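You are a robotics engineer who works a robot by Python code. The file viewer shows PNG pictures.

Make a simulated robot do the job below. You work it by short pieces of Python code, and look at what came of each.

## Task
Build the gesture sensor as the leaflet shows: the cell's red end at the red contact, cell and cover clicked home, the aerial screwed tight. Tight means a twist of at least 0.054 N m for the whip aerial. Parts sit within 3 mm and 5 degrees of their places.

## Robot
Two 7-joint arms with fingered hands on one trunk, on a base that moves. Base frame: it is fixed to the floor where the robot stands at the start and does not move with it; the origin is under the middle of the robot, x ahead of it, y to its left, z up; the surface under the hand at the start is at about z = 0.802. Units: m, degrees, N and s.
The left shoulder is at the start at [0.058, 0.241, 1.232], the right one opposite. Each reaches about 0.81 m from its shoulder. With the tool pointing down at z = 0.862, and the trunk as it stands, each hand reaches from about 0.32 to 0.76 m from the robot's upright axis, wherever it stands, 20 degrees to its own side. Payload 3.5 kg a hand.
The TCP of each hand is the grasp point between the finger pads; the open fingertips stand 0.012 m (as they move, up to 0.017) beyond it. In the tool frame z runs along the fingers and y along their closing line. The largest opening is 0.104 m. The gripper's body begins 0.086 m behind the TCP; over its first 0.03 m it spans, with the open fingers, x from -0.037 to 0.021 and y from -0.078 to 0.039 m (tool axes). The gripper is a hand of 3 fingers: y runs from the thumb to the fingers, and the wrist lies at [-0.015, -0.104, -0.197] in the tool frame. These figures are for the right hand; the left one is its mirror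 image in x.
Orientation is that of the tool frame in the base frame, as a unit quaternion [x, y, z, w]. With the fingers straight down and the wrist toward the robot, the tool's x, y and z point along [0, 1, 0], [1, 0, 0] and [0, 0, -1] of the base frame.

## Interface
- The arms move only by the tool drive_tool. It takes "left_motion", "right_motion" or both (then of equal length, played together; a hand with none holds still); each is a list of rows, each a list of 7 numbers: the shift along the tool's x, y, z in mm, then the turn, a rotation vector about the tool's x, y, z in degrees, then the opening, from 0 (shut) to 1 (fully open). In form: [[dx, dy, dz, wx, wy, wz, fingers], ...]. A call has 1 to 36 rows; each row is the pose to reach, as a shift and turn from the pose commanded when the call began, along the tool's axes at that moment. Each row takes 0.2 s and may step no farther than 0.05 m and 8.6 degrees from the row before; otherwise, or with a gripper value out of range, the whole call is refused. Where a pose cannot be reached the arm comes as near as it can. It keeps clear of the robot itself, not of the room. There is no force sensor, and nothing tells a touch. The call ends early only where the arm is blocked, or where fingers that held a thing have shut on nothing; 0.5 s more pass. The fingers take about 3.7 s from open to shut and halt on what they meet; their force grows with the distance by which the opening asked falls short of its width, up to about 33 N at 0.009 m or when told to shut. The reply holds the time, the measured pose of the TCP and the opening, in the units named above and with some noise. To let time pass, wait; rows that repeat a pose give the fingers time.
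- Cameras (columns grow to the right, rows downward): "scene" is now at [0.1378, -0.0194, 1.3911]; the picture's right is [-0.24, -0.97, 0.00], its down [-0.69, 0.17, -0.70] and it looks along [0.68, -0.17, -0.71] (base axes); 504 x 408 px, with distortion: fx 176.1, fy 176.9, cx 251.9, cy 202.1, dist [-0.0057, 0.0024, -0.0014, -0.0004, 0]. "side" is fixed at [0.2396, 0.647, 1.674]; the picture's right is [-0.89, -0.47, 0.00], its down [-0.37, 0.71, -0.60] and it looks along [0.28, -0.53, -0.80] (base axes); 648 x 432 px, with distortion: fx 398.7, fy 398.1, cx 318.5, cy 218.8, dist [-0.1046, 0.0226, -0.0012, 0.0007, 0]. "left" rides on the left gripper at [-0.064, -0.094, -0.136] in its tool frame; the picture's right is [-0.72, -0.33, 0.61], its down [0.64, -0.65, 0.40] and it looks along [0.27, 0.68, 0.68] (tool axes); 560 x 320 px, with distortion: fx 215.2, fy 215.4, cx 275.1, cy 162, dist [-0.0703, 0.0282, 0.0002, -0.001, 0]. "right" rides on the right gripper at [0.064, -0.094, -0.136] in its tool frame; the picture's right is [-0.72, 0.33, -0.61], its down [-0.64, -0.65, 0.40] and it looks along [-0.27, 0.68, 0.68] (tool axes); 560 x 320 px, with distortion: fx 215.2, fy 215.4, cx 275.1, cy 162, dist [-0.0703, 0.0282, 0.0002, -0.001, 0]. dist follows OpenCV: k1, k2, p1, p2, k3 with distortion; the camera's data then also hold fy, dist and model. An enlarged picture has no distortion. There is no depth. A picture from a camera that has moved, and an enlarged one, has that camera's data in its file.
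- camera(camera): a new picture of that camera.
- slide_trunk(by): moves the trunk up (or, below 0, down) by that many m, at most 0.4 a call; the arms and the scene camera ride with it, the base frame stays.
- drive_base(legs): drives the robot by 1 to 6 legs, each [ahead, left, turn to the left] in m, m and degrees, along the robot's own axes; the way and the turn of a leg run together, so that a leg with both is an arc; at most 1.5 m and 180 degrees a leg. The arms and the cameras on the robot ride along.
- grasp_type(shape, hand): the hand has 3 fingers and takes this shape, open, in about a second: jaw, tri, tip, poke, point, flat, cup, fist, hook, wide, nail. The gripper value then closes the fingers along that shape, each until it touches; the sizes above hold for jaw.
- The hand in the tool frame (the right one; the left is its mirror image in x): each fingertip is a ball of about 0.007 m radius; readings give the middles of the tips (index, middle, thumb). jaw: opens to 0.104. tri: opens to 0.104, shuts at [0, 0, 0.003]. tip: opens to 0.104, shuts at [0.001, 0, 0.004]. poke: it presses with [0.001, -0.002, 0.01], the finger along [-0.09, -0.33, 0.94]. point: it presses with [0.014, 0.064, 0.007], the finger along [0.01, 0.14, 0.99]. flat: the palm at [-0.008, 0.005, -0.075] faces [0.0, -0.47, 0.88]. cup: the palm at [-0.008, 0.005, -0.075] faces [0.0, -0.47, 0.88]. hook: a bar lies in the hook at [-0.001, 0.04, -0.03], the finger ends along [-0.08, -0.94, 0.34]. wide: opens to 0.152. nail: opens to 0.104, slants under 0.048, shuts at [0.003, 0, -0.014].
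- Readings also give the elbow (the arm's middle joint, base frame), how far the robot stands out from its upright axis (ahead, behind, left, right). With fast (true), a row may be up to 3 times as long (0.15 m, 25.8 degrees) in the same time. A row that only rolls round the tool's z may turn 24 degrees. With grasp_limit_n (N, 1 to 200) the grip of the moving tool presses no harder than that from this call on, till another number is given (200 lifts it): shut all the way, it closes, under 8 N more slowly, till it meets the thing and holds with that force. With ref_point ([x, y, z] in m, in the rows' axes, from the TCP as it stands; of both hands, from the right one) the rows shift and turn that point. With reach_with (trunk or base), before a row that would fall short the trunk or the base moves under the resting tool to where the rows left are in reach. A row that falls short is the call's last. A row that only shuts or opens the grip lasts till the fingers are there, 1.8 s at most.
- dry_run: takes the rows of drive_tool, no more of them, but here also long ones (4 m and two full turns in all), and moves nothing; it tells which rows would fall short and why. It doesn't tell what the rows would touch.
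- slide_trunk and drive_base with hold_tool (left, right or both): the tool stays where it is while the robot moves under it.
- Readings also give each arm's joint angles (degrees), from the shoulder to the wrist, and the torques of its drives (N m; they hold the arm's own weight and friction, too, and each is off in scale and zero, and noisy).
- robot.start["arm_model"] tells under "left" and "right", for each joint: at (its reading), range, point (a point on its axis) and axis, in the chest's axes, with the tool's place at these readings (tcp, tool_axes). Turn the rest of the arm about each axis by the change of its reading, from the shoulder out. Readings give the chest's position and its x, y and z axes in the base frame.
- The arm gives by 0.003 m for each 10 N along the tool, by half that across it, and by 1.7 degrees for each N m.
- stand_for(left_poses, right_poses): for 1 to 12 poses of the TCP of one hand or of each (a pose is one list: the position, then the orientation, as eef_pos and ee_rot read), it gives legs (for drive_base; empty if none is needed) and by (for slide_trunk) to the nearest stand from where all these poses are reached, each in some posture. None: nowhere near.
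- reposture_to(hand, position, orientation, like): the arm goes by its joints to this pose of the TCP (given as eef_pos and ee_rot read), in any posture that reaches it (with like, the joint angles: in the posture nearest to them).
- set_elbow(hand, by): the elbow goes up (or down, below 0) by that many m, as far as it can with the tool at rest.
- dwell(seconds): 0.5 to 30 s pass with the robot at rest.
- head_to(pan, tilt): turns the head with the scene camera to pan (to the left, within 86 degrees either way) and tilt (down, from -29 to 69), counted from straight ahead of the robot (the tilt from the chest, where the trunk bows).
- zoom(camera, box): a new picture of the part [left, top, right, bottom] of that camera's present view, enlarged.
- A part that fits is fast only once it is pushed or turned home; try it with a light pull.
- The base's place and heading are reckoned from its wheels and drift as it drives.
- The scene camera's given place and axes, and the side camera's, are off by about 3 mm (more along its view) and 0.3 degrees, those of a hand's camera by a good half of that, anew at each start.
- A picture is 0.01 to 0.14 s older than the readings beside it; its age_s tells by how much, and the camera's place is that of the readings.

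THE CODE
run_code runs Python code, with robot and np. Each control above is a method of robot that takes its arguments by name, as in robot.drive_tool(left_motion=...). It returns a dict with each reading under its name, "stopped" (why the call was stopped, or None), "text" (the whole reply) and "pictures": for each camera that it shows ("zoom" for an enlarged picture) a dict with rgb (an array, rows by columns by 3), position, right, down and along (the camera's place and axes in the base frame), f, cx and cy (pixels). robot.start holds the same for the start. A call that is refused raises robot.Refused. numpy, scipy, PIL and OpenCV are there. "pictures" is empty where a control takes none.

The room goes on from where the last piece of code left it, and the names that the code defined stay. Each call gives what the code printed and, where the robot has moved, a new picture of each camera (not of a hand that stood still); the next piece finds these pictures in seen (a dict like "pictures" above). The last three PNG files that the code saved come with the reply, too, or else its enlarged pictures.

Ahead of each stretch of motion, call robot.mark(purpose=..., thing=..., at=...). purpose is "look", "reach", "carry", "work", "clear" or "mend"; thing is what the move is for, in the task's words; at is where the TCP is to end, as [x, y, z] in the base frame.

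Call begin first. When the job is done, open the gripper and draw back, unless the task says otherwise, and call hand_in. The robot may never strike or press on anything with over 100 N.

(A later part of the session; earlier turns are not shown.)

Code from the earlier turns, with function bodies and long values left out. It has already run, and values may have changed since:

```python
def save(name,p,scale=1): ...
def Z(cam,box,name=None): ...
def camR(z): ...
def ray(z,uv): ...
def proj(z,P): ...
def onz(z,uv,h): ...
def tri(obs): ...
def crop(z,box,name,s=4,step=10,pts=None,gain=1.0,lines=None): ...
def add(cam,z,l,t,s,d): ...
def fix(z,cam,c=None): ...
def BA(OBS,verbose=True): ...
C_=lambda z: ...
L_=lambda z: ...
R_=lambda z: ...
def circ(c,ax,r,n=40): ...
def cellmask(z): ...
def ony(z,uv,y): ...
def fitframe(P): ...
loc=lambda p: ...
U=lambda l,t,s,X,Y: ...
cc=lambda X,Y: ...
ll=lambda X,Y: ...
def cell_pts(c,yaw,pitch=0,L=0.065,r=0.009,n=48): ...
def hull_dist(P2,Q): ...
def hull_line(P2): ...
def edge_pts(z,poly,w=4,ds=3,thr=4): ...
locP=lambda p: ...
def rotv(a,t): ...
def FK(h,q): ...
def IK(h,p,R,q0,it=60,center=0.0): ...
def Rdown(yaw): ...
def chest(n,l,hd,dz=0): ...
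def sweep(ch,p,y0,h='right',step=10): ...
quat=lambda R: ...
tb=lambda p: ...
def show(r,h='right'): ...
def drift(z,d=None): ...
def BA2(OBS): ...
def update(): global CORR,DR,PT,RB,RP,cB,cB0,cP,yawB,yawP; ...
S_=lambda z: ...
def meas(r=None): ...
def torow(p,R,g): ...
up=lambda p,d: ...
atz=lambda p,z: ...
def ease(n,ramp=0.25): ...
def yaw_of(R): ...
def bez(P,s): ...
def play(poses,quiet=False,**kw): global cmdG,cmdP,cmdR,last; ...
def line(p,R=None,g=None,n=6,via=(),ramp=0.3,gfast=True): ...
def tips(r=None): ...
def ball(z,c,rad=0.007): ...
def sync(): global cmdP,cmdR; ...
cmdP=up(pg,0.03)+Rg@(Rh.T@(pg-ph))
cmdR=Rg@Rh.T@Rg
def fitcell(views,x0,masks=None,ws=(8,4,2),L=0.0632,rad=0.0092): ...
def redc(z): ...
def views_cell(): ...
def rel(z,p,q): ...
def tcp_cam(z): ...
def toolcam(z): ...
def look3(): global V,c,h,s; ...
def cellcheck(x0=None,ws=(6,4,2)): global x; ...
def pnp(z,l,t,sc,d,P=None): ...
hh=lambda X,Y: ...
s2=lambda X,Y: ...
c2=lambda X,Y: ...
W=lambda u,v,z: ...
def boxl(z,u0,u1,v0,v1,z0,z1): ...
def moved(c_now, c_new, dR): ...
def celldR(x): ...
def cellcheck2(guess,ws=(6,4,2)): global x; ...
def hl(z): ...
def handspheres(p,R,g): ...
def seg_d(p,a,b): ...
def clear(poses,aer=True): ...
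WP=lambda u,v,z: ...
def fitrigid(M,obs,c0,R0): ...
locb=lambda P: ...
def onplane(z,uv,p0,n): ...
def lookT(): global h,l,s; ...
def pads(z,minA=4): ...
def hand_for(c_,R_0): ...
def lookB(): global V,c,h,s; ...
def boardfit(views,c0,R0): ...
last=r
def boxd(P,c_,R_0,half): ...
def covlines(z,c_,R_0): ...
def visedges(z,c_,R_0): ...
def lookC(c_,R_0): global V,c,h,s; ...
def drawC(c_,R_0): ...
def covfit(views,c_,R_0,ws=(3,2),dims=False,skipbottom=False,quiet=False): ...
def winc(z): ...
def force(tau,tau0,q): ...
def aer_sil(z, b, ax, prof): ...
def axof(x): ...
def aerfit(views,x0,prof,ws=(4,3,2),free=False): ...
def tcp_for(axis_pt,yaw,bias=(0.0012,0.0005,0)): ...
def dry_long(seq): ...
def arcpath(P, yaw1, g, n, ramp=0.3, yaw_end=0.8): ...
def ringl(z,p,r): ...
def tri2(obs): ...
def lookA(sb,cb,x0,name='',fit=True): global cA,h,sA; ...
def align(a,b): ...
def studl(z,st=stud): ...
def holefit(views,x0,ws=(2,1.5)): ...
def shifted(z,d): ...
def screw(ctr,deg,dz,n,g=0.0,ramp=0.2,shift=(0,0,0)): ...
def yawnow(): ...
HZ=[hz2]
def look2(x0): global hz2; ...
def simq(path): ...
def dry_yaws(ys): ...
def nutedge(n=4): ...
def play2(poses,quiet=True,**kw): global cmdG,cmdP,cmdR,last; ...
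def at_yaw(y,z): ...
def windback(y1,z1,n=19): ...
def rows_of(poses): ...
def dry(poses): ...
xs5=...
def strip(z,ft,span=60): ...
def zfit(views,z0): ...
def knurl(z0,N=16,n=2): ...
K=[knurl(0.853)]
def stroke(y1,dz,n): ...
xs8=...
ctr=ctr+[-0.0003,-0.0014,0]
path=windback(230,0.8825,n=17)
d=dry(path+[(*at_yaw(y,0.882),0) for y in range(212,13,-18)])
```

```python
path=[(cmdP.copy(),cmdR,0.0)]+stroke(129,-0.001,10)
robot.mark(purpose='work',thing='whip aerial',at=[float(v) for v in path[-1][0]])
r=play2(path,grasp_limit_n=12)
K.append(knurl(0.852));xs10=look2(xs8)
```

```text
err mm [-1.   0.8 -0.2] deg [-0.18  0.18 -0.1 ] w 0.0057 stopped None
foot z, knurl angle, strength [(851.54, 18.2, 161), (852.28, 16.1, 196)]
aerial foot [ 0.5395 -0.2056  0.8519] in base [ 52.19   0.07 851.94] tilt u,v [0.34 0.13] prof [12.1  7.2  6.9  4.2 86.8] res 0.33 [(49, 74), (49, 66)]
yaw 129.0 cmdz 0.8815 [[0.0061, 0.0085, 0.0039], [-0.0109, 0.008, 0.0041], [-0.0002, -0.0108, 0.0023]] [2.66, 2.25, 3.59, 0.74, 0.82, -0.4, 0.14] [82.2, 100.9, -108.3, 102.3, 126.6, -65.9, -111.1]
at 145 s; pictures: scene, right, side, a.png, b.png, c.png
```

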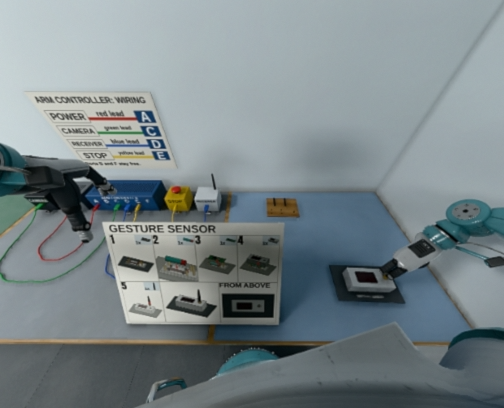

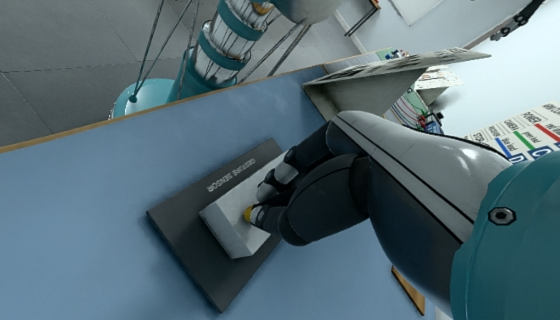

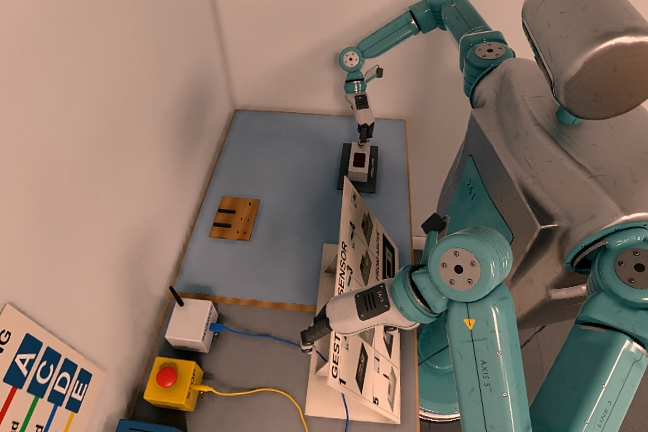

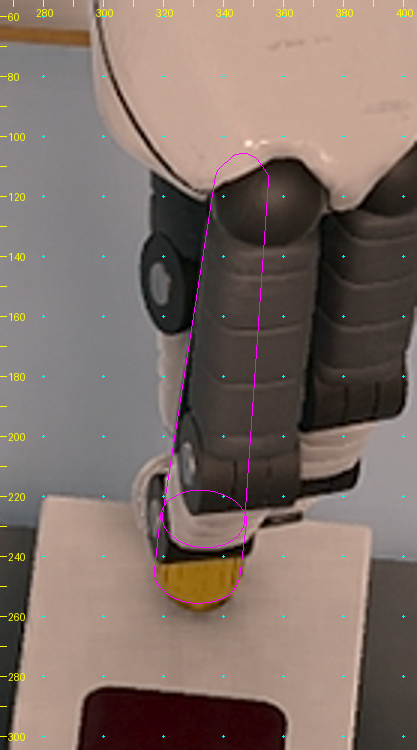

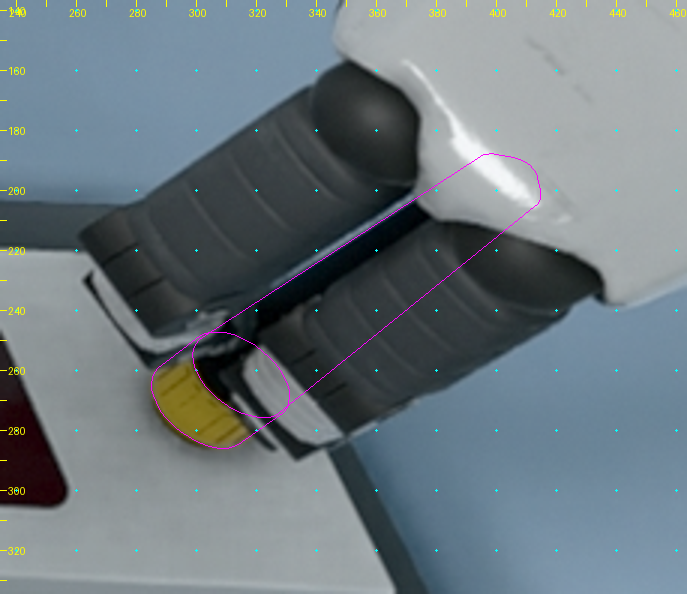

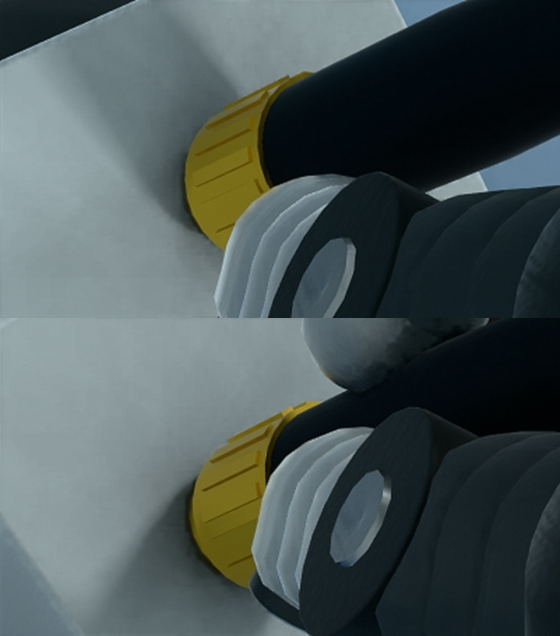

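```python
path=stroke(25,-0.0004,11)
d=dry(path+[(*at_yaw(y,0.882),0) for y in range(40,231,10)])
if 'every row is in reach' in d['text']:
    robot.mark(purpose='work',thing='whip aerial',at=[float(v) for v in path[-1][0]])
    r=play2(path)
    K.append(knurl(0.8517));xs11=look2(xs10)
```

```text
every row is in reach
right fingertips at the last pose, as now bent (base frame): [[0.542, -0.217, 0.878], [0.529, -0.206, 0.878], [0.549, -0.199, 0.88]]
  err mm [-1.5  0.5 -0.1] deg [-0.09 -0.35 -0.35] w 0.0053 stopped None
foot z, knurl angle, strength [(851.57, 4.3, 213), (852.01, 2.9, 194)]
aerial foot [ 0.5396 -0.2056  0.8517] in base [ 52.22   0.1  851.74] tilt u,v [-0.3  -0.11] prof [12.1  7.2  6.9  4.2 86.8] res 0.27 [(46, 134), (46, 120)]
yaw 25.0 cmdz 0.8811 [[0.0045, 0.0074, 0.0032], [-0.0113, 0.0091, 0.0032], [-0.0001, -0.0095, 0.0019]] [2.37, 8.0, 1.56, 1.95, -0.12, -0.06, 0.09] [7.1, 115.7, -71.4, 136.3, 148.8, 35.5, -44.8]
at 148 s; pictures: scene, right, side, a.png, b.png, c.png
```

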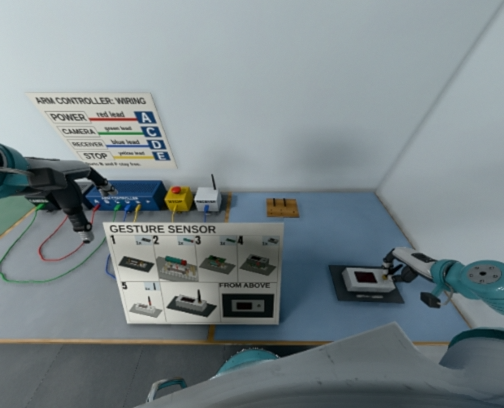

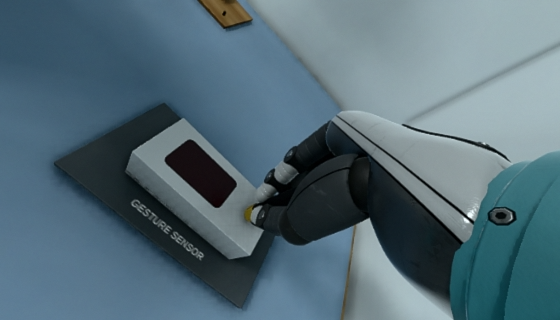

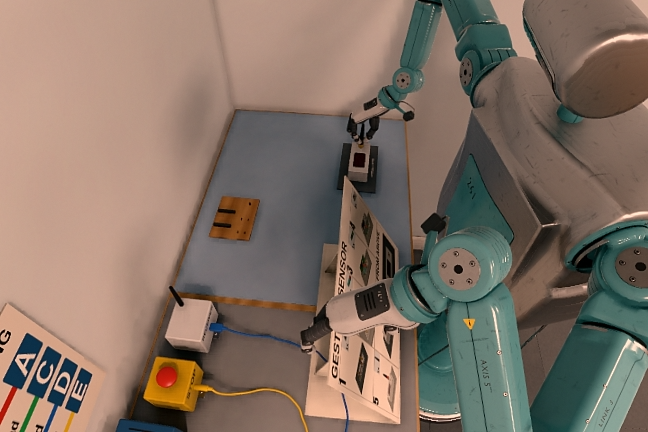

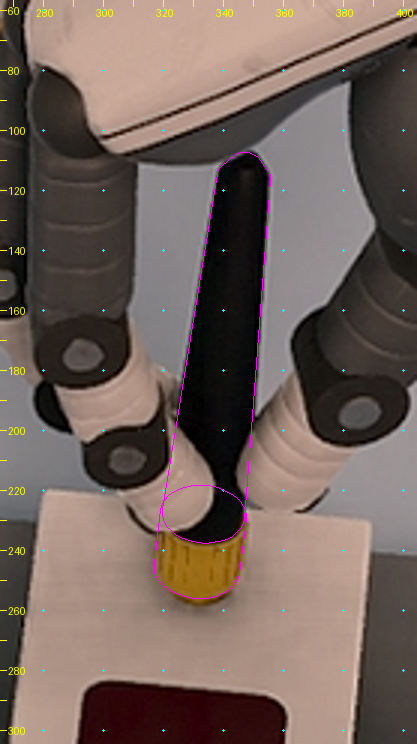

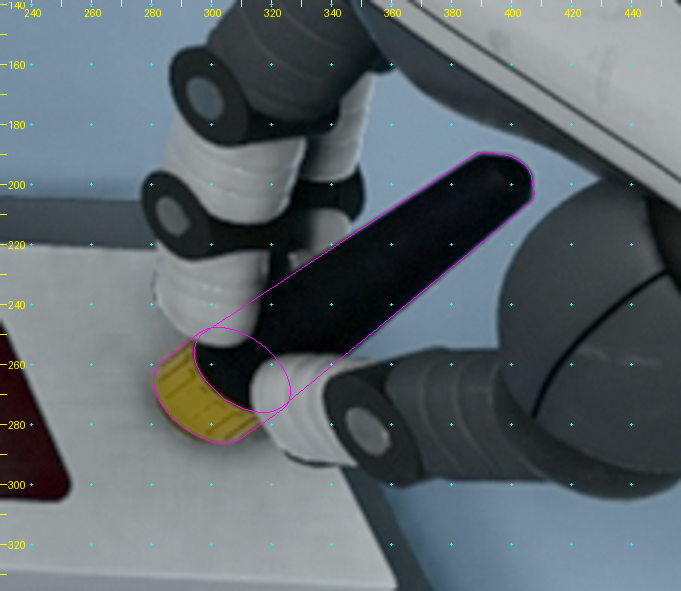

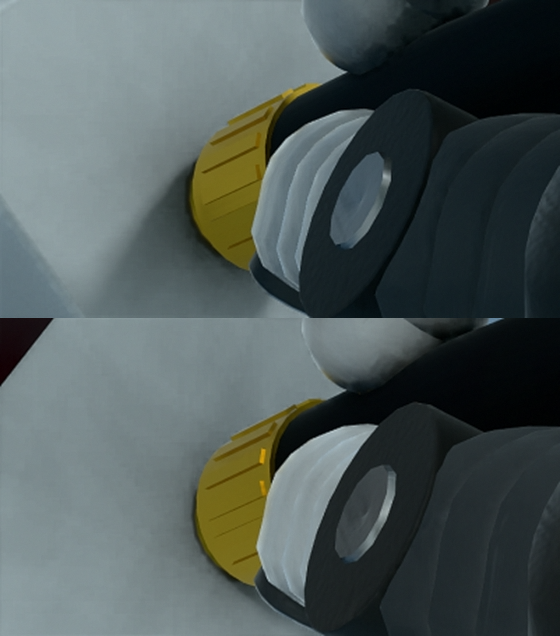

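```python
def kmean(k): 
    a=np.radians(np.array([k[0][1],k[1][1]])*16);return np.degrees(np.angle(np.exp(1j*a).sum()))/16
def lag(turn): return (kmean(K[-1])-kmean(K[-2])+turn+8)%22.5-8
def cycle(zt,zf):
    global r
    path=windback(230,zt,n=16)
    d=dry(path+[(*at_yaw(y,zt),0) for y in range(211,24,-17)])
    if 'every row is in reach' not in d['text']: return False
    robot.mark(purpose='reach',thing='whip aerial',at=[float(v) for v in path[-1][0]])
    r=play2(path+[(path[-1][0],path[-1][1],0.0)],grasp_limit_n=12)
    if r['stopped']: return False
    K.append(knurl(zf));print('regrip change',round(lag(0),1),last['right_fingertips']);HZ.append(Z('right',[225,195,281,227]))
    robot.mark(purpose='work',thing='whip aerial',at=[float(v) for v in at_yaw(25,zt-0.0014)[0]])
    for y1,dz in ((128,-0.001),(25,-0.0004)):
        t=yawnow()-y1;r=play2(stroke(y1,dz,10));zf-=0.0003
        K.append(knurl(zf));print('lag',round(lag(t),1),last['right_fingertips'],last['right_joint torques'])
        if r['stopped'] or abs(lag(t))>3.5: return False
    return True
ok=cycle(0.8825,0.8518);print(ok);xs12=look2(xs11)
```

```text
every row is in reach
right fingertips at the last pose, as now bent (base frame): [[0.54, -0.196, 0.878], [0.551, -0.207, 0.878], [0.53, -0.211, 0.88]]
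  err mm [ 0.3  1.  -1.6] deg [ 0.    0.   -0.13] w 0.006 stopped None
foot z, knurl angle, strength [(851.62, 4.1, 204), (852.09, 3.2, 183)]
regrip change 0.0 [[0.0055, 0.0092, 0.0043], [-0.0113, 0.0091, 0.0032], [-0.0002, -0.0114, 0.0033]]
  err mm [-0.1 -0.5 -0.1] deg [-0.26  0.4  -0.08] w 0.0045 stopped None
foot z, knurl angle, strength [(851.59, 18.4, 162), (851.63, 16.8, 182)]
lag 3.5 [[0.006, 0.0081, 0.004], [-0.0113, 0.0076, 0.0032], [-0.0002, -0.0114, 0.0033]] [5.94, 10.01, 2.08, -0.46, 0.53, 0.5, 0.01]
  err mm [-0.2 -0.3 -1. ] deg [-0.04  0.16 -0.25] w 0.0045 stopped None
foot z, knurl angle, strength [(851.08, 6.3, 220), (851.36, 4.8, 183)]
lag 1.0 [[0.006, 0.0081, 0.004], [-0.0107, 0.0094, 0.0043], [0.0, -0.0104, 0.0038]] [-1.78, -0.16, 2.53, 3.76, 0.45, 0.86, 0.21]
True
aerial foot [ 0.5395 -0.2055  0.8513] in base [ 52.09   0.02 851.31] tilt u,v [-0.27 -0.11] prof [12.1  7.2  6.9  4.2 86.8] res 0.27 [(43, 134), (47, 120)]
yaw 25.0 cmdz 0.8811 [[0.006, 0.0081, 0.004], [-0.0107, 0.0094, 0.0043], [0.0, -0.0104, 0.0038]] [-1.78, -0.16, 2.53, 3.76, 0.45, 0.86, 0.21] [87.8, 122.7, -125.3, 136.0, 23.0, -31.1, 58.5]
at 159 s; pictures: scene, side, a.png, b.png, c.png
```

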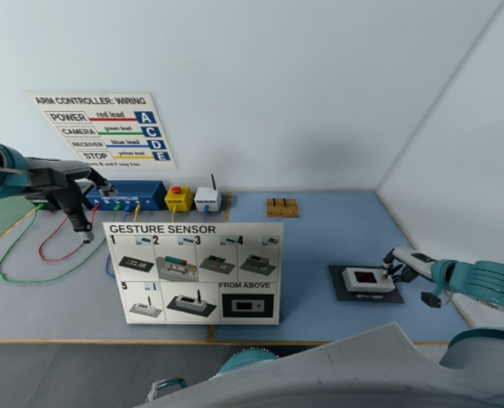

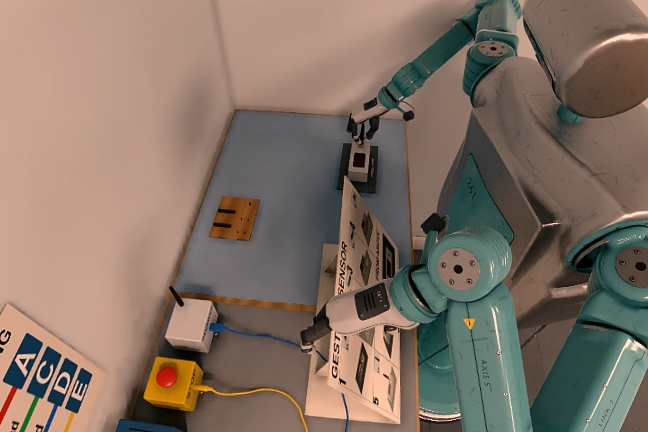

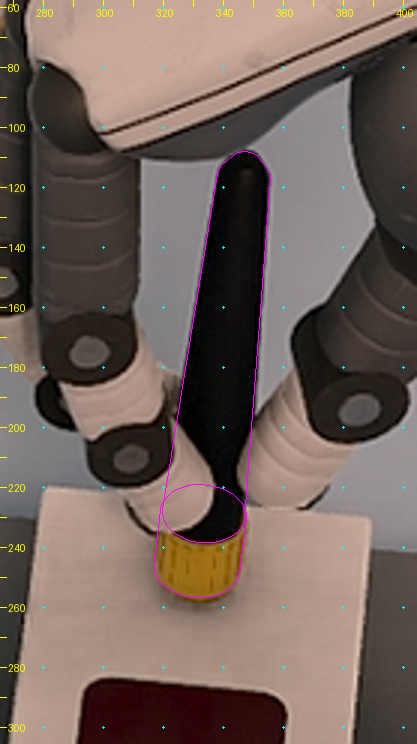

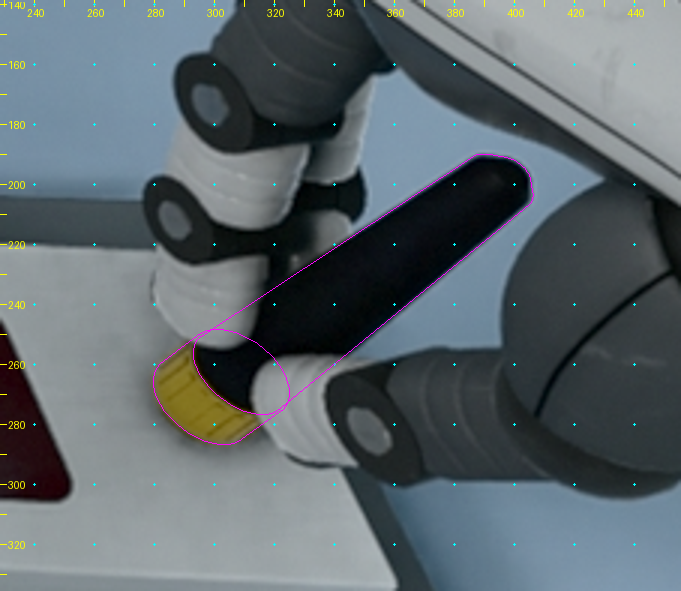

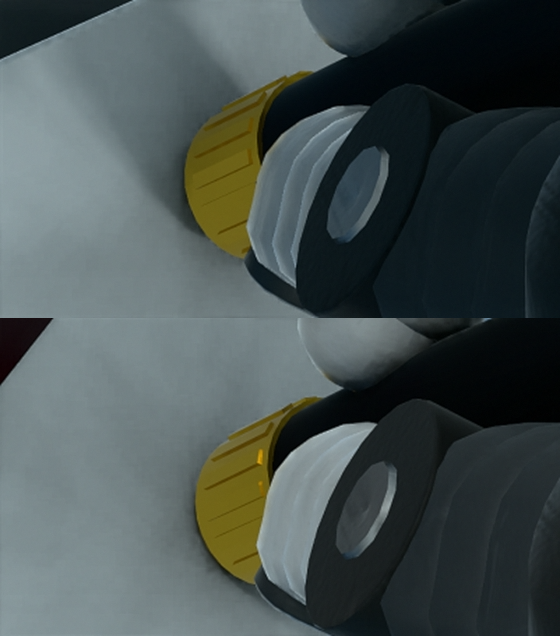

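```python
show(last)
def cycle(zt,zf):
    global r
    path=windback(230,zt,n=17)
    d=dry(path+[(*at_yaw(y,zt),0) for y in range(211,24,-17)])
    if 'every row is in reach' not in d['text']: return False
    robot.mark(purpose='reach',thing='whip aerial',at=[float(v) for v in path[-1][0]])
    r=play2(path+[(path[-1][0],path[-1][1],0.0)],grasp_limit_n=12)
    if r['stopped']: return False
    K.append(knurl(zf));print('regrip change',round(lag(0),1),last['right_fingertips'],last['right_joint angles']);HZ.append(Z('right',[225,195,281,227]))
    robot.mark(purpose='work',thing='whip aerial',at=[float(v) for v in at_yaw(25,zt-0.0014)[0]])
    for y1,dz,l0 in ((128,-0.001,3.5),(25,-0.0004,0.7)):
        t=yawnow()-y1;r=play2(stroke(y1,dz,10));zf-=0.0003
        K.append(knurl(zf));print('lag',round(lag(t),1),last['right_fingertips'],last['right_joint torques'])
        if r['stopped'] or abs(lag(t)-l0)>2.5: return False
    return True
ok=cycle(0.882,0.8512);print(ok);xs13=look2(xs12)
```

```text
stopped None t 159.1
  right_eef_pos [0.5384, -0.2044, 0.8801]
  right_ee_rot [0.539, 0.842, -0.001, -0.001]
  right_width 0.0045
  right_fingertips [[0.006, 0.0081, 0.004], [-0.0107, 0.0094, 0.0043], [0.0, -0.0104, 0.0038]]
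  right_joint angles [87.8, 122.7, -125.3, 136.0, 23.0, -31.1, 58.5]
  right_joint torques [-1.78, -0.16, 2.53, 3.76, 0.45, 0.86, 0.21]
  chest position [0.1075, 0.0454, 1.2337]
  robot x, y, heading [0.0765, 0.0188, 35.1]
  elbow(table) [ 0.119 -0.521  1.235]
every row is in reach
right fingertips at the last pose, as now bent (base frame): [[0.539, -0.195, 0.878], [0.551, -0.207, 0.878], [0.53, -0.211, 0.879]]
  err mm [-1.2 -0.8 -0.5] deg [-0.14  0.29 -0.13] w 0.0062 stopped None
foot z, knurl angle, strength [(851.1, 6.1, 219), (851.39, 5.2, 183)]
regrip change 0.1 [[0.006, 0.0081, 0.004], [-0.0107, 0.0094, 0.0043], [0.0003, -0.0109, 0.0017]] [-45.8, 126.6, -0.4, 112.6, -70.0, 64.9, 12.5]
  err mm [-0.9 -0.4 -0.3] deg [-0.07  0.22 -0.44] w 0.0053 stopped None
foot z, knurl angle, strength [(851.13, 21.0, 170), (851.1, 20.0, 173)]
lag 4.3 [[0.0068, 0.0068, 0.0018], [-0.0107, 0.0075, 0.0028], [0.0001, -0.0102, 0.0024]] [5.45, 10.55, 2.1, -0.56, 0.47, 0.56, 0.09]
  err mm [-1.3 -1.3 -0.2] deg [-0.32 -0.07 -0.09] w 0.0055 stopped None
foot z, knurl angle, strength [(850.48, 8.5, 192), (850.98, 7.0, 190)]
lag 0.2 [[0.007, 0.0079, 0.0033], [-0.011, 0.0096, 0.0039], [0.0005, -0.0096, 0.0038]] [-2.08, 0.18, 2.29, 2.96, 0.4, 0.55, 0.18]
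True
aerial foot [ 0.5396 -0.2057  0.8505] in base [ 52.29   0.11 850.54] tilt u,v [-0.3  -0.13] prof [12.1  7.2  6.9  4.2 86.8] res 0.27 [(46, 137), (45, 119)]
yaw 25.0 cmdz 0.8806 [[0.007, 0.0079, 0.0033], [-0.011, 0.0096, 0.0039], [0.0005, -0.0096, 0.0038]] [-2.08, 0.18, 2.29, 2.96, 0.4, 0.55, 0.18] [87.1, 122.3, -125.1, 136.0, 21.8, -31.1, 59.7]
at 170 s; pictures: scene, side, a.png, b.png, c.png
```

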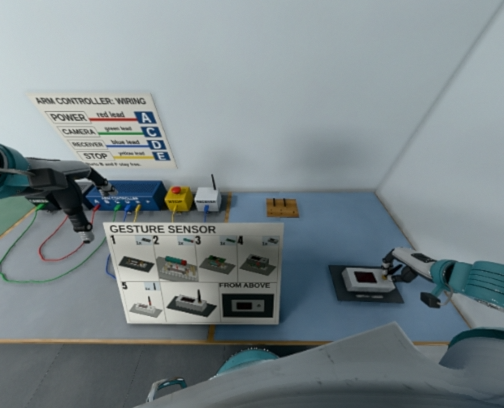

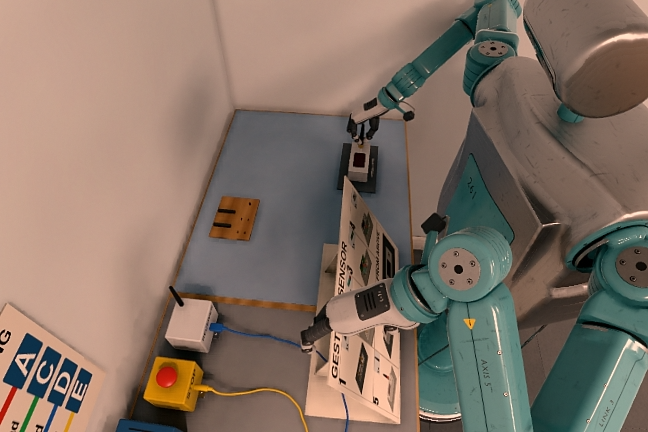

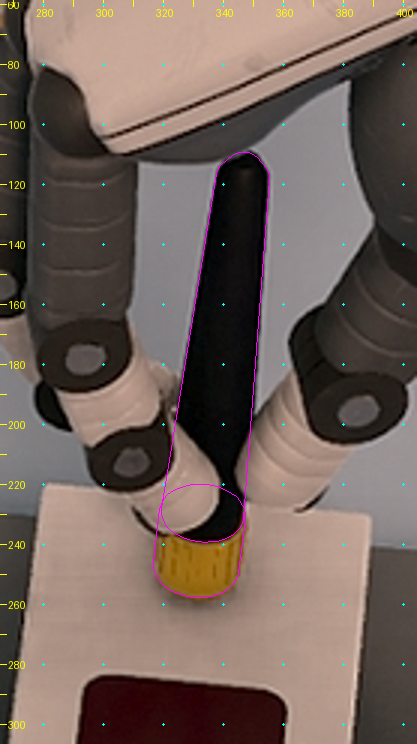

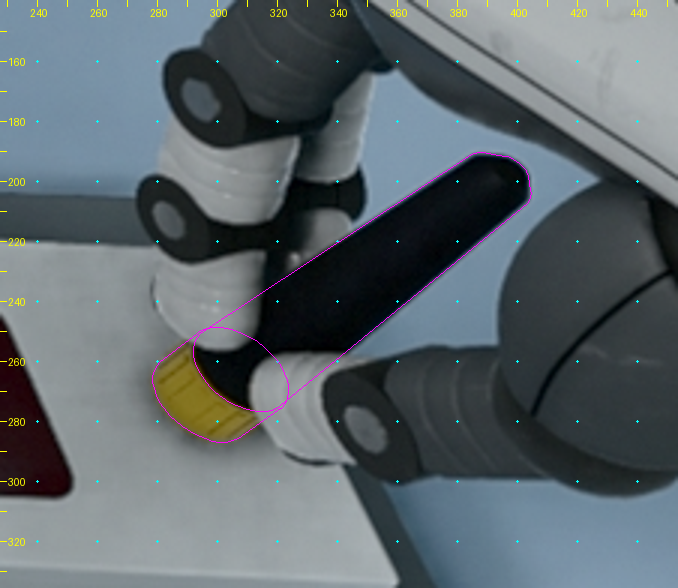

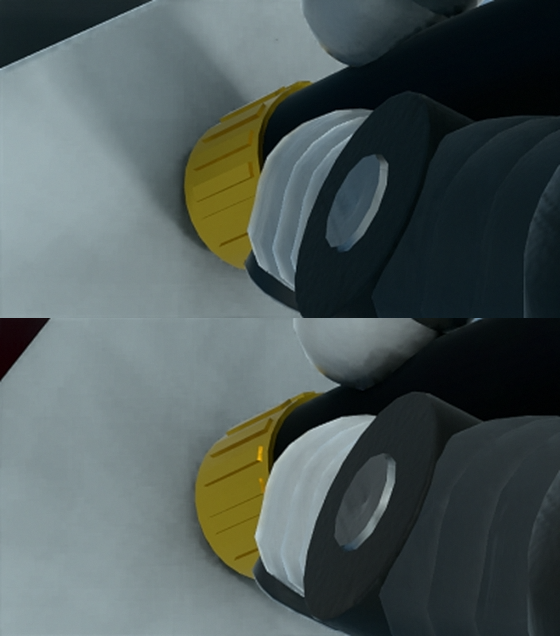

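```python
ok=cycle(0.8814,0.8507);print(ok);xs14=look2(xs13)
```

```text
every row is in reach
right fingertips at the last pose, as now bent (base frame): [[0.539, -0.194, 0.878], [0.551, -0.207, 0.877], [0.53, -0.211, 0.878]]
  err mm [-2.6  0.7  0.6] deg [-0.14  0.29 -0.35] w 0.0049 stopped None
foot z, knurl angle, strength [(850.55, 7.8, 195), (850.84, 6.5, 177)]
regrip change -0.6 [[0.0058, 0.0086, 0.0039], [-0.0115, 0.009, 0.0042], [-0.0001, -0.0106, 0.0025]] [-46.1, 124.7, 1.3, 112.7, -71.4, 66.9, 13.7]
  err mm [ 0.6 -0.6  1.1] deg [-0.22 -0.07 -0.66] w 0.0034 stopped None
foot z, knurl angle, strength [(849.56, 4.4, 142), (850.58, 2.7, 177)]
lag 8.4 [[0.0055, 0.0082, 0.0042], [-0.0107, 0.007, 0.0046], [-0.001, -0.0109, 0.0028]] [3.63, 9.65, 1.54, -0.57, 0.24, 0.48, 0.08]
False
aerial foot [ 0.5389 -0.2047  0.8511] in base [ 51.08  -0.22 851.06] tilt u,v [3.83 1.73] prof [12.1  7.2  6.9  4.2 86.8] res 0.43 [(45, 63), (51, 62)]
yaw 128.0 cmdz 0.8804 [[0.0055, 0.0082, 0.0042], [-0.0107, 0.007, 0.0046], [-0.001, -0.0109, 0.0028]] [3.63, 9.65, 1.54, -0.57, 0.24, 0.48, 0.08] [-9.7, 109.5, -39.3, 102.2, -22.3, 49.4, 46.6]
at 179 s; pictures: scene, right, side, a.png, b.png, c.png
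```

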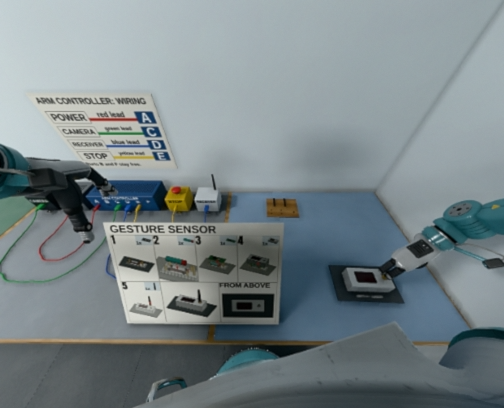

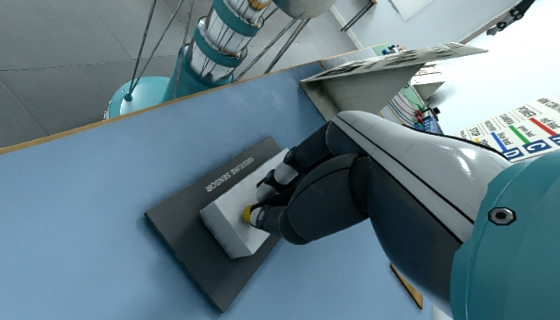

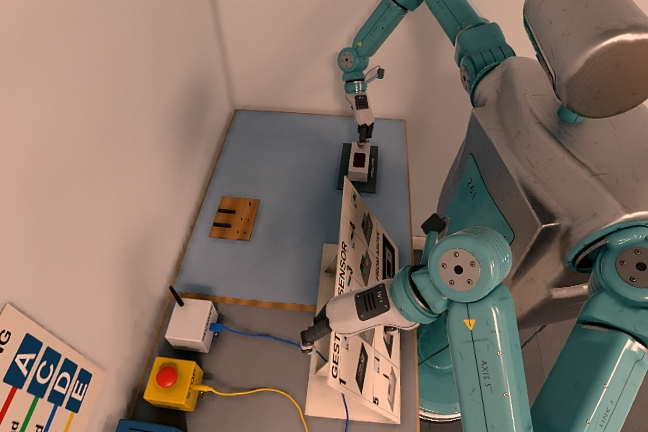

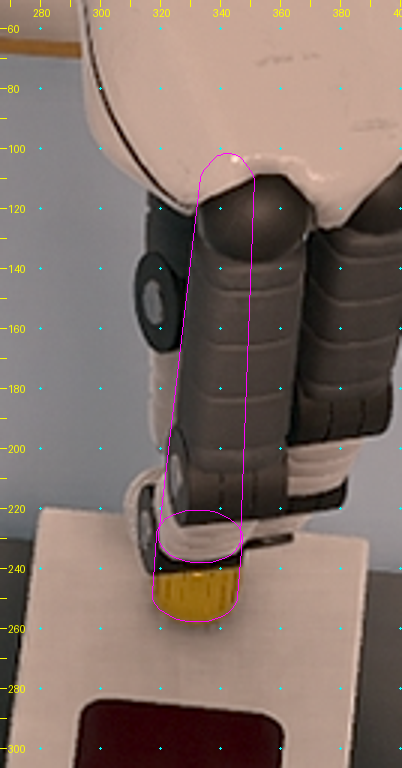

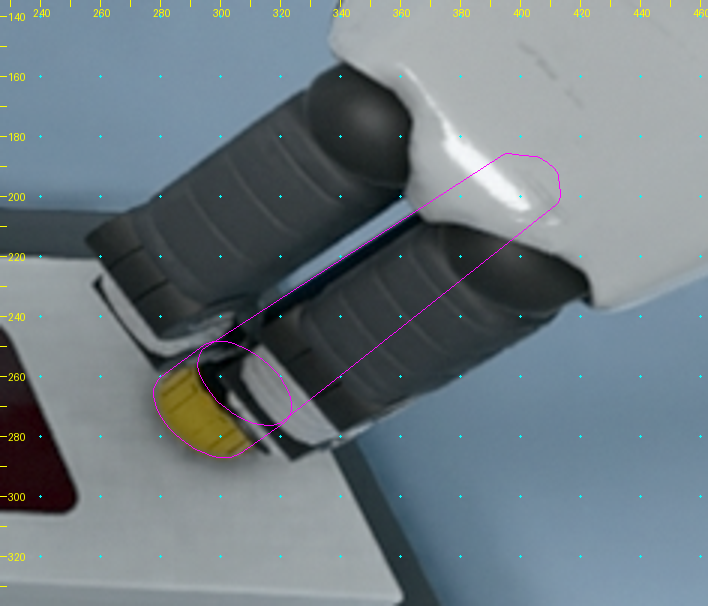

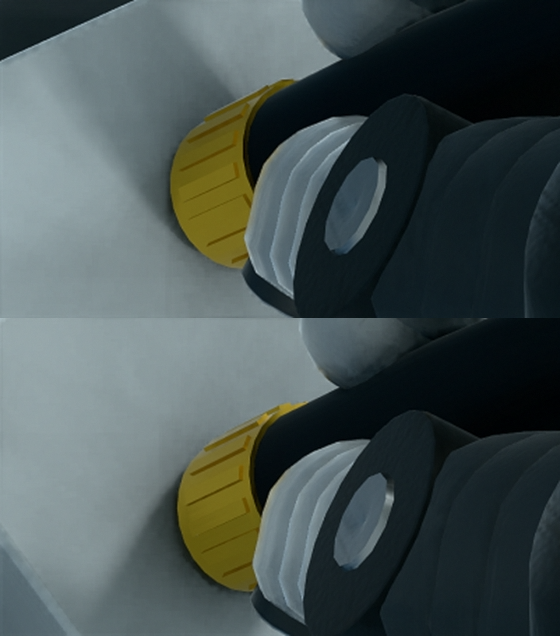

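```python
path=stroke(113,0,3)
robot.mark(purpose='work',thing='whip aerial',at=[float(v) for v in path[-1][0]])
r=play2(path);K.append(knurl(0.8504));print('lag',round(lag(15),1));xs15=look2(xs13);show(last)
```

```text
err mm [ 0.9 -0.6  1.1] deg [-0.05  0.22 -0.4 ] w 0.0034 stopped None
foot z, knurl angle, strength [(850.17, 11.5, 187), (850.4, 10.5, 184)]
lag -0.1
aerial foot [ 0.5394 -0.2051  0.8499] in base [ 51.71   0.13 849.95] tilt u,v [6.44 2.46] prof [12.1  7.2  6.9  4.2 86.8] res 0.73 [(43, 65), (52, 39)]
yaw 113.0 cmdz 0.8804 [[0.0055, 0.0082, 0.0042], [-0.0107, 0.007, 0.0046], [-0.001, -0.0109, 0.0028]] [4.16, 10.08, 1.6, -0.34, 0.26, 0.39, 0.01] [-3.5, 111.1, -49.1, 105.2, -11.4, 41.6, 47.4]
stopped None t 180.0
  right_eef_pos [0.5394, -0.2086, 0.8815]
  right_ee_rot [-0.196, 0.981, 0.0, -0.002]
  right_width 0.0034
  right_fingertips [[0.0055, 0.0082, 0.0042], [-0.0107, 0.007, 0.0046], [-0.001, -0.0109, 0.0028]]
  right_joint angles [-3.5, 111.1, -49.1, 105.2, -11.4, 41.6, 47.4]
  right_joint torques [4.16, 10.08, 1.6, -0.34, 0.26, 0.39, 0.01]
  chest position [0.1069, 0.0457, 1.234]
  robot x, y, heading [0.0765, 0.0189, 35.1]
  elbow(table) [ 0.296 -0.495  1.316]
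at 180 s; pictures: scene, right, side, a.png, b.png, c.png
```

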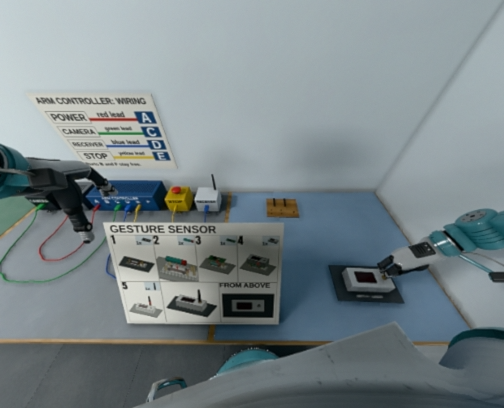

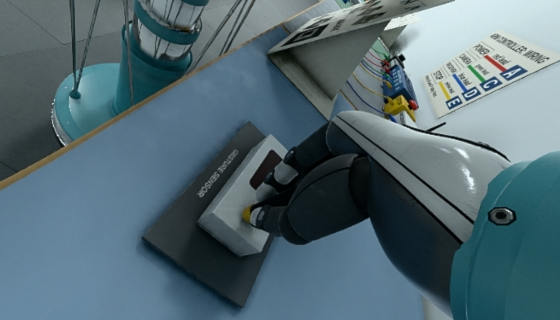

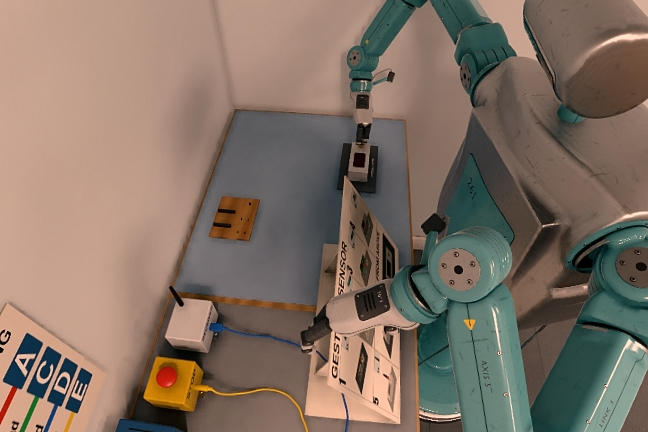

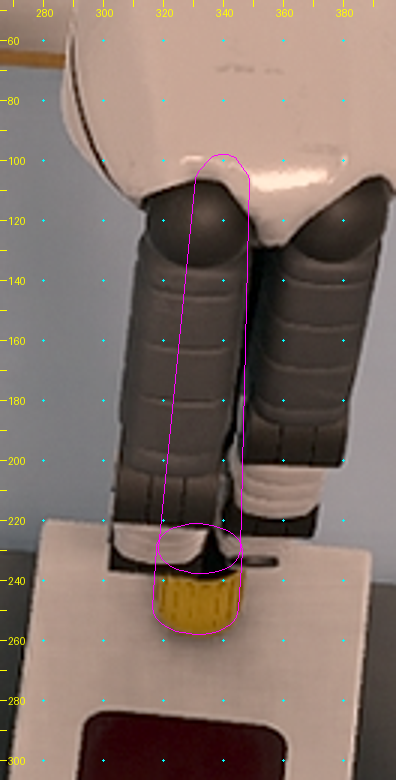

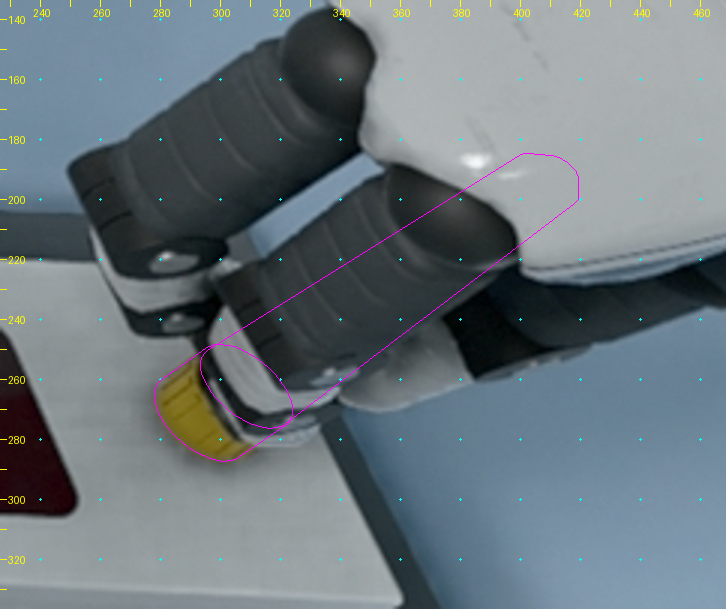

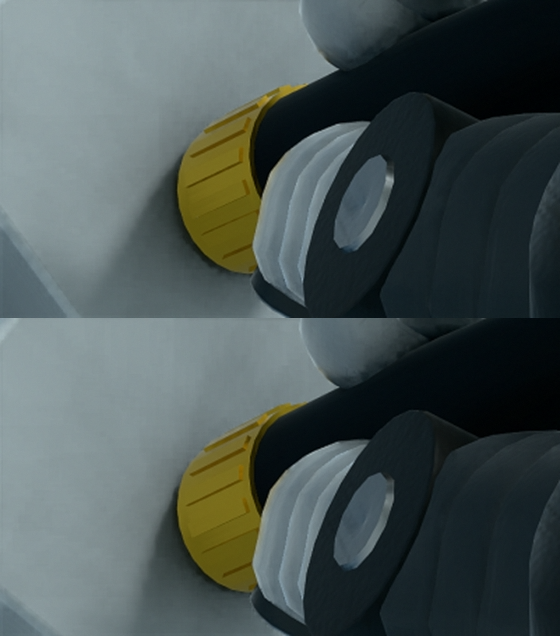

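```python
for y1 in (12,30):
    path=stroke(y1,-0.0004,11)
    d=dry(path+[(*at_yaw(y,0.8808),0) for y in range(40,231,10)])
    if 'every row is in reach' in d['text']:
        robot.mark(purpose='work',thing='whip aerial',at=[float(v) for v in path[-1][0]])
        t=yawnow()-y1;r=play2(path);K.append(knurl(0.8501));print('lag',round(lag(t),1));xs16=look2(xs13);show(last);break
```

```text
every row is in reach
right fingertips at the last pose, as now bent (base frame): [[0.542, -0.217, 0.877], [0.529, -0.205, 0.877], [0.548, -0.198, 0.878]]
  err mm [ 0.6 -0.6  1.5] deg [ 0.09 -0.07 -0.55] w 0.0039 stopped None
foot z, knurl angle, strength [(849.94, 21.2, 195), (850.27, 19.5, 190)]
lag -2.2
aerial foot [ 0.5394 -0.2054  0.8502] in base [ 51.9    0.01 850.21] tilt u,v [ 0.03 -0.03] prof [12.1  7.2  6.9  4.2 86.8] res 0.27 [(45, 130), (45, 102)]
yaw 12.0 cmdz 0.88 [[0.0058, 0.0078, 0.0035], [-0.0107, 0.007, 0.0046], [-0.0004, -0.0111, 0.003]] [-0.47, -2.16, 2.23, 4.2, 0.29, 1.14, 0.26] [95.3, 122.9, -131.3, 139.5, 15.9, -44.8, 72.8]
stopped None t 182.6
  right_eef_pos [0.5397, -0.2044, 0.8815]
  right_ee_rot [0.633, 0.774, 0.001, 0.0]
  right_width 0.0039
  right_fingertips [[0.0058, 0.0078, 0.0035], [-0.0107, 0.007, 0.0046], [-0.0004, -0.0111, 0.003]]
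  right_joint angles [95.3, 122.9, -131.3, 139.5, 15.9, -44.8, 72.8]
  right_joint torques [-0.47, -2.16, 2.23, 4.2, 0.29, 1.14, 0.26]
  chest position [0.1077, 0.0464, 1.2337]
  robot x, y, heading [0.0765, 0.0188, 35.1]
  elbow(table) [ 0.12  -0.516  1.216]
at 183 s; pictures: scene, right, side, a.png, b.png, c.png
```

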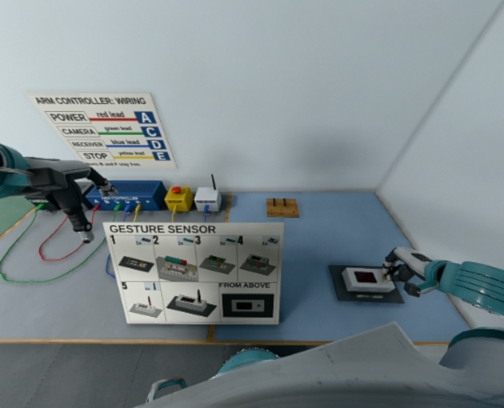

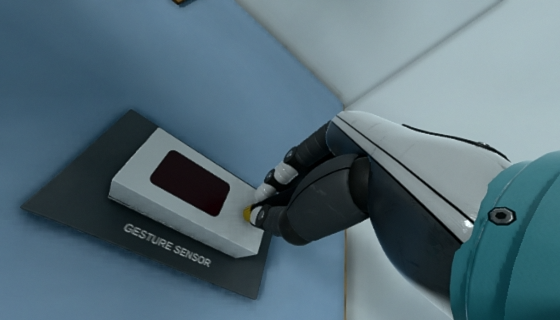

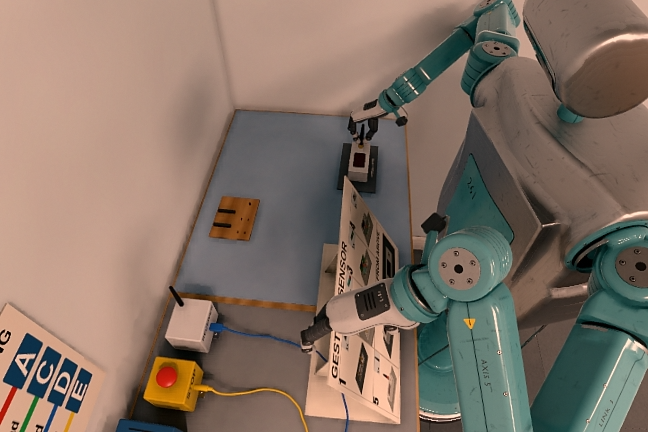

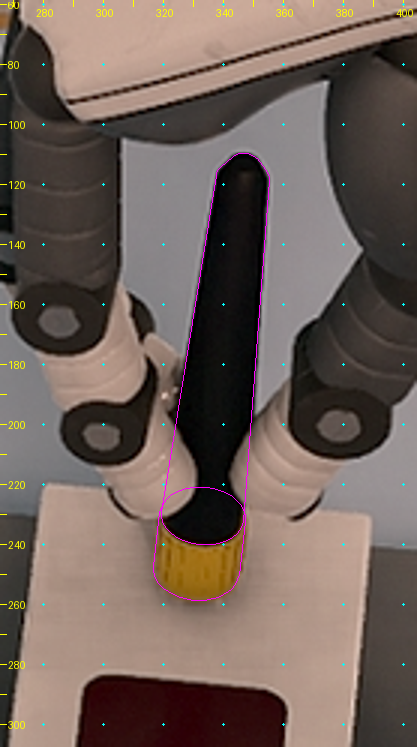

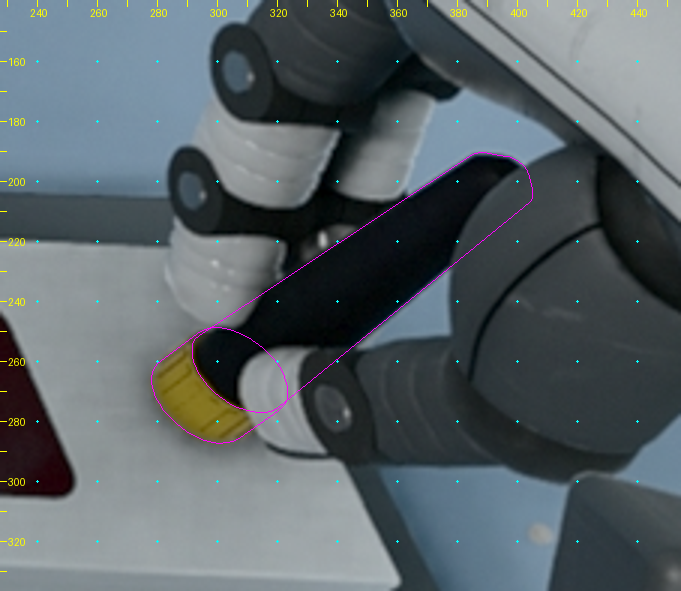

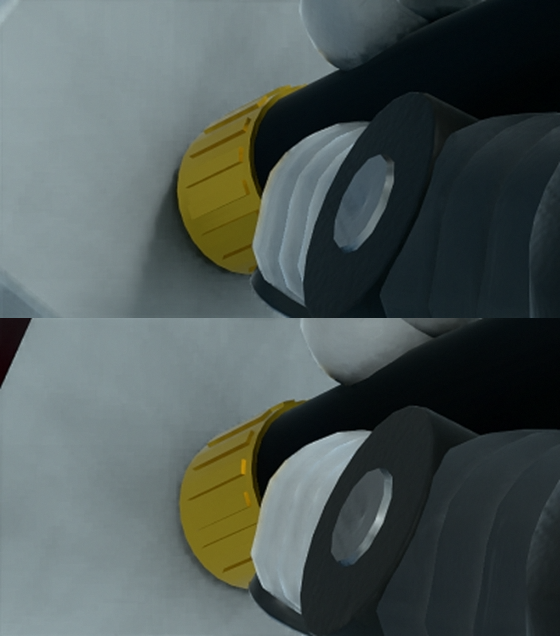

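```python
def cycle(zt,zf,ys=((124,-0.001,4,4.6),(21,-0.0004,0,3)),F=12):
    global r
    path=windback(230,zt,n=18)
    d=dry(path+[(*at_yaw(y,zt),0) for y in range(207,19,-17)])
    if 'every row is in reach' not in d['text']: return False
    robot.mark(purpose='reach',thing='whip aerial',at=[float(v) for v in path[-1][0]])
    r=play2(path+[(path[-1][0],path[-1][1],0.0)],grasp_limit_n=F)
    if r['stopped']: return False
    K.append(knurl(zf));print('regrip change',round(lag(0),1),last['right_fingertips'],last['right_joint angles']);HZ.append(Z('right',[225,195,281,227]))
    robot.mark(purpose='work',thing='whip aerial',at=[float(v) for v in at_yaw(ys[-1][0],zt-0.0014)[0]])
    for y1,dz,l0,tol in ys:
        t=yawnow()-y1;r=play2(stroke(y1,dz,max(3,int(round(t/10)))));zf-=t/360000
        K.append(knurl(zf));print('lag',round(lag(t),1),last['right_fingertips'],last['right_joint torques'])
        if r['stopped'] or abs(lag(t)-l0)>tol: return False
    return True
ok=cycle(0.8806,0.8501);print(ok);xs17=look2(xs16)
```

```text
every row is in reach
right fingertips at the last pose, as now bent (base frame): [[0.544, -0.197, 0.876], [0.548, -0.212, 0.876], [0.527, -0.208, 0.877]]
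  err mm [-0.7 -0.6 -1. ] deg [-0.18  0.19 -0.24] w 0.0061 stopped None
foot z, knurl angle, strength [(849.97, 1.8, 208), (850.29, 0.4, 181)]
regrip change 3.2 [[0.0058, 0.0081, 0.0038], [-0.011, 0.0089, 0.0044], [0.0015, -0.0112, 0.0014]] [-46.6, 121.9, 3.7, 112.5, -73.8, 69.7, 14.6]
  err mm [0.5 0.4 1. ] deg [-0.03  0.11 -0.39] w 0.0062 stopped None
foot z, knurl angle, strength [(850.03, 14.4, 144), (850.02, 12.6, 198)]
lag 5.9 [[0.007, 0.0077, 0.0044], [-0.0112, 0.0076, 0.0032], [0.0005, -0.0105, 0.0023]] [5.25, 11.01, 2.14, -0.75, 0.39, 0.35, 0.04]
  err mm [-1.2 -0.2 -0.9] deg [ 0.04  0.25 -0.38] w 0.0049 stopped None
foot z, knurl angle, strength [(849.29, 3.9, 195), (849.68, 2.9, 185)]
lag 2.9 [[0.0073, 0.0066, 0.0035], [-0.0115, 0.009, 0.0042], [0.0001, -0.0097, 0.0018]] [-0.95, -0.18, 1.87, 3.5, 0.39, 0.85, 0.25]
True
aerial foot [ 0.5394 -0.2056  0.8494] in base [ 52.13  -0.   849.41] tilt u,v [-0.12 -0.03] prof [12.1  7.2  6.9  4.2 86.8] res 0.27 [(44, 132), (44, 119)]
yaw 21.0 cmdz 0.8792 [[0.0073, 0.0066, 0.0035], [-0.0115, 0.009, 0.0042], [0.0001, -0.0097, 0.0018]] [-0.95, -0.18, 1.87, 3.5, 0.39, 0.85, 0.25] [89.3, 122.1, -127.1, 136.9, 19.3, -35.1, 64.9]
at 195 s; pictures: scene, right, side, a.png, b.png, c.png
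```

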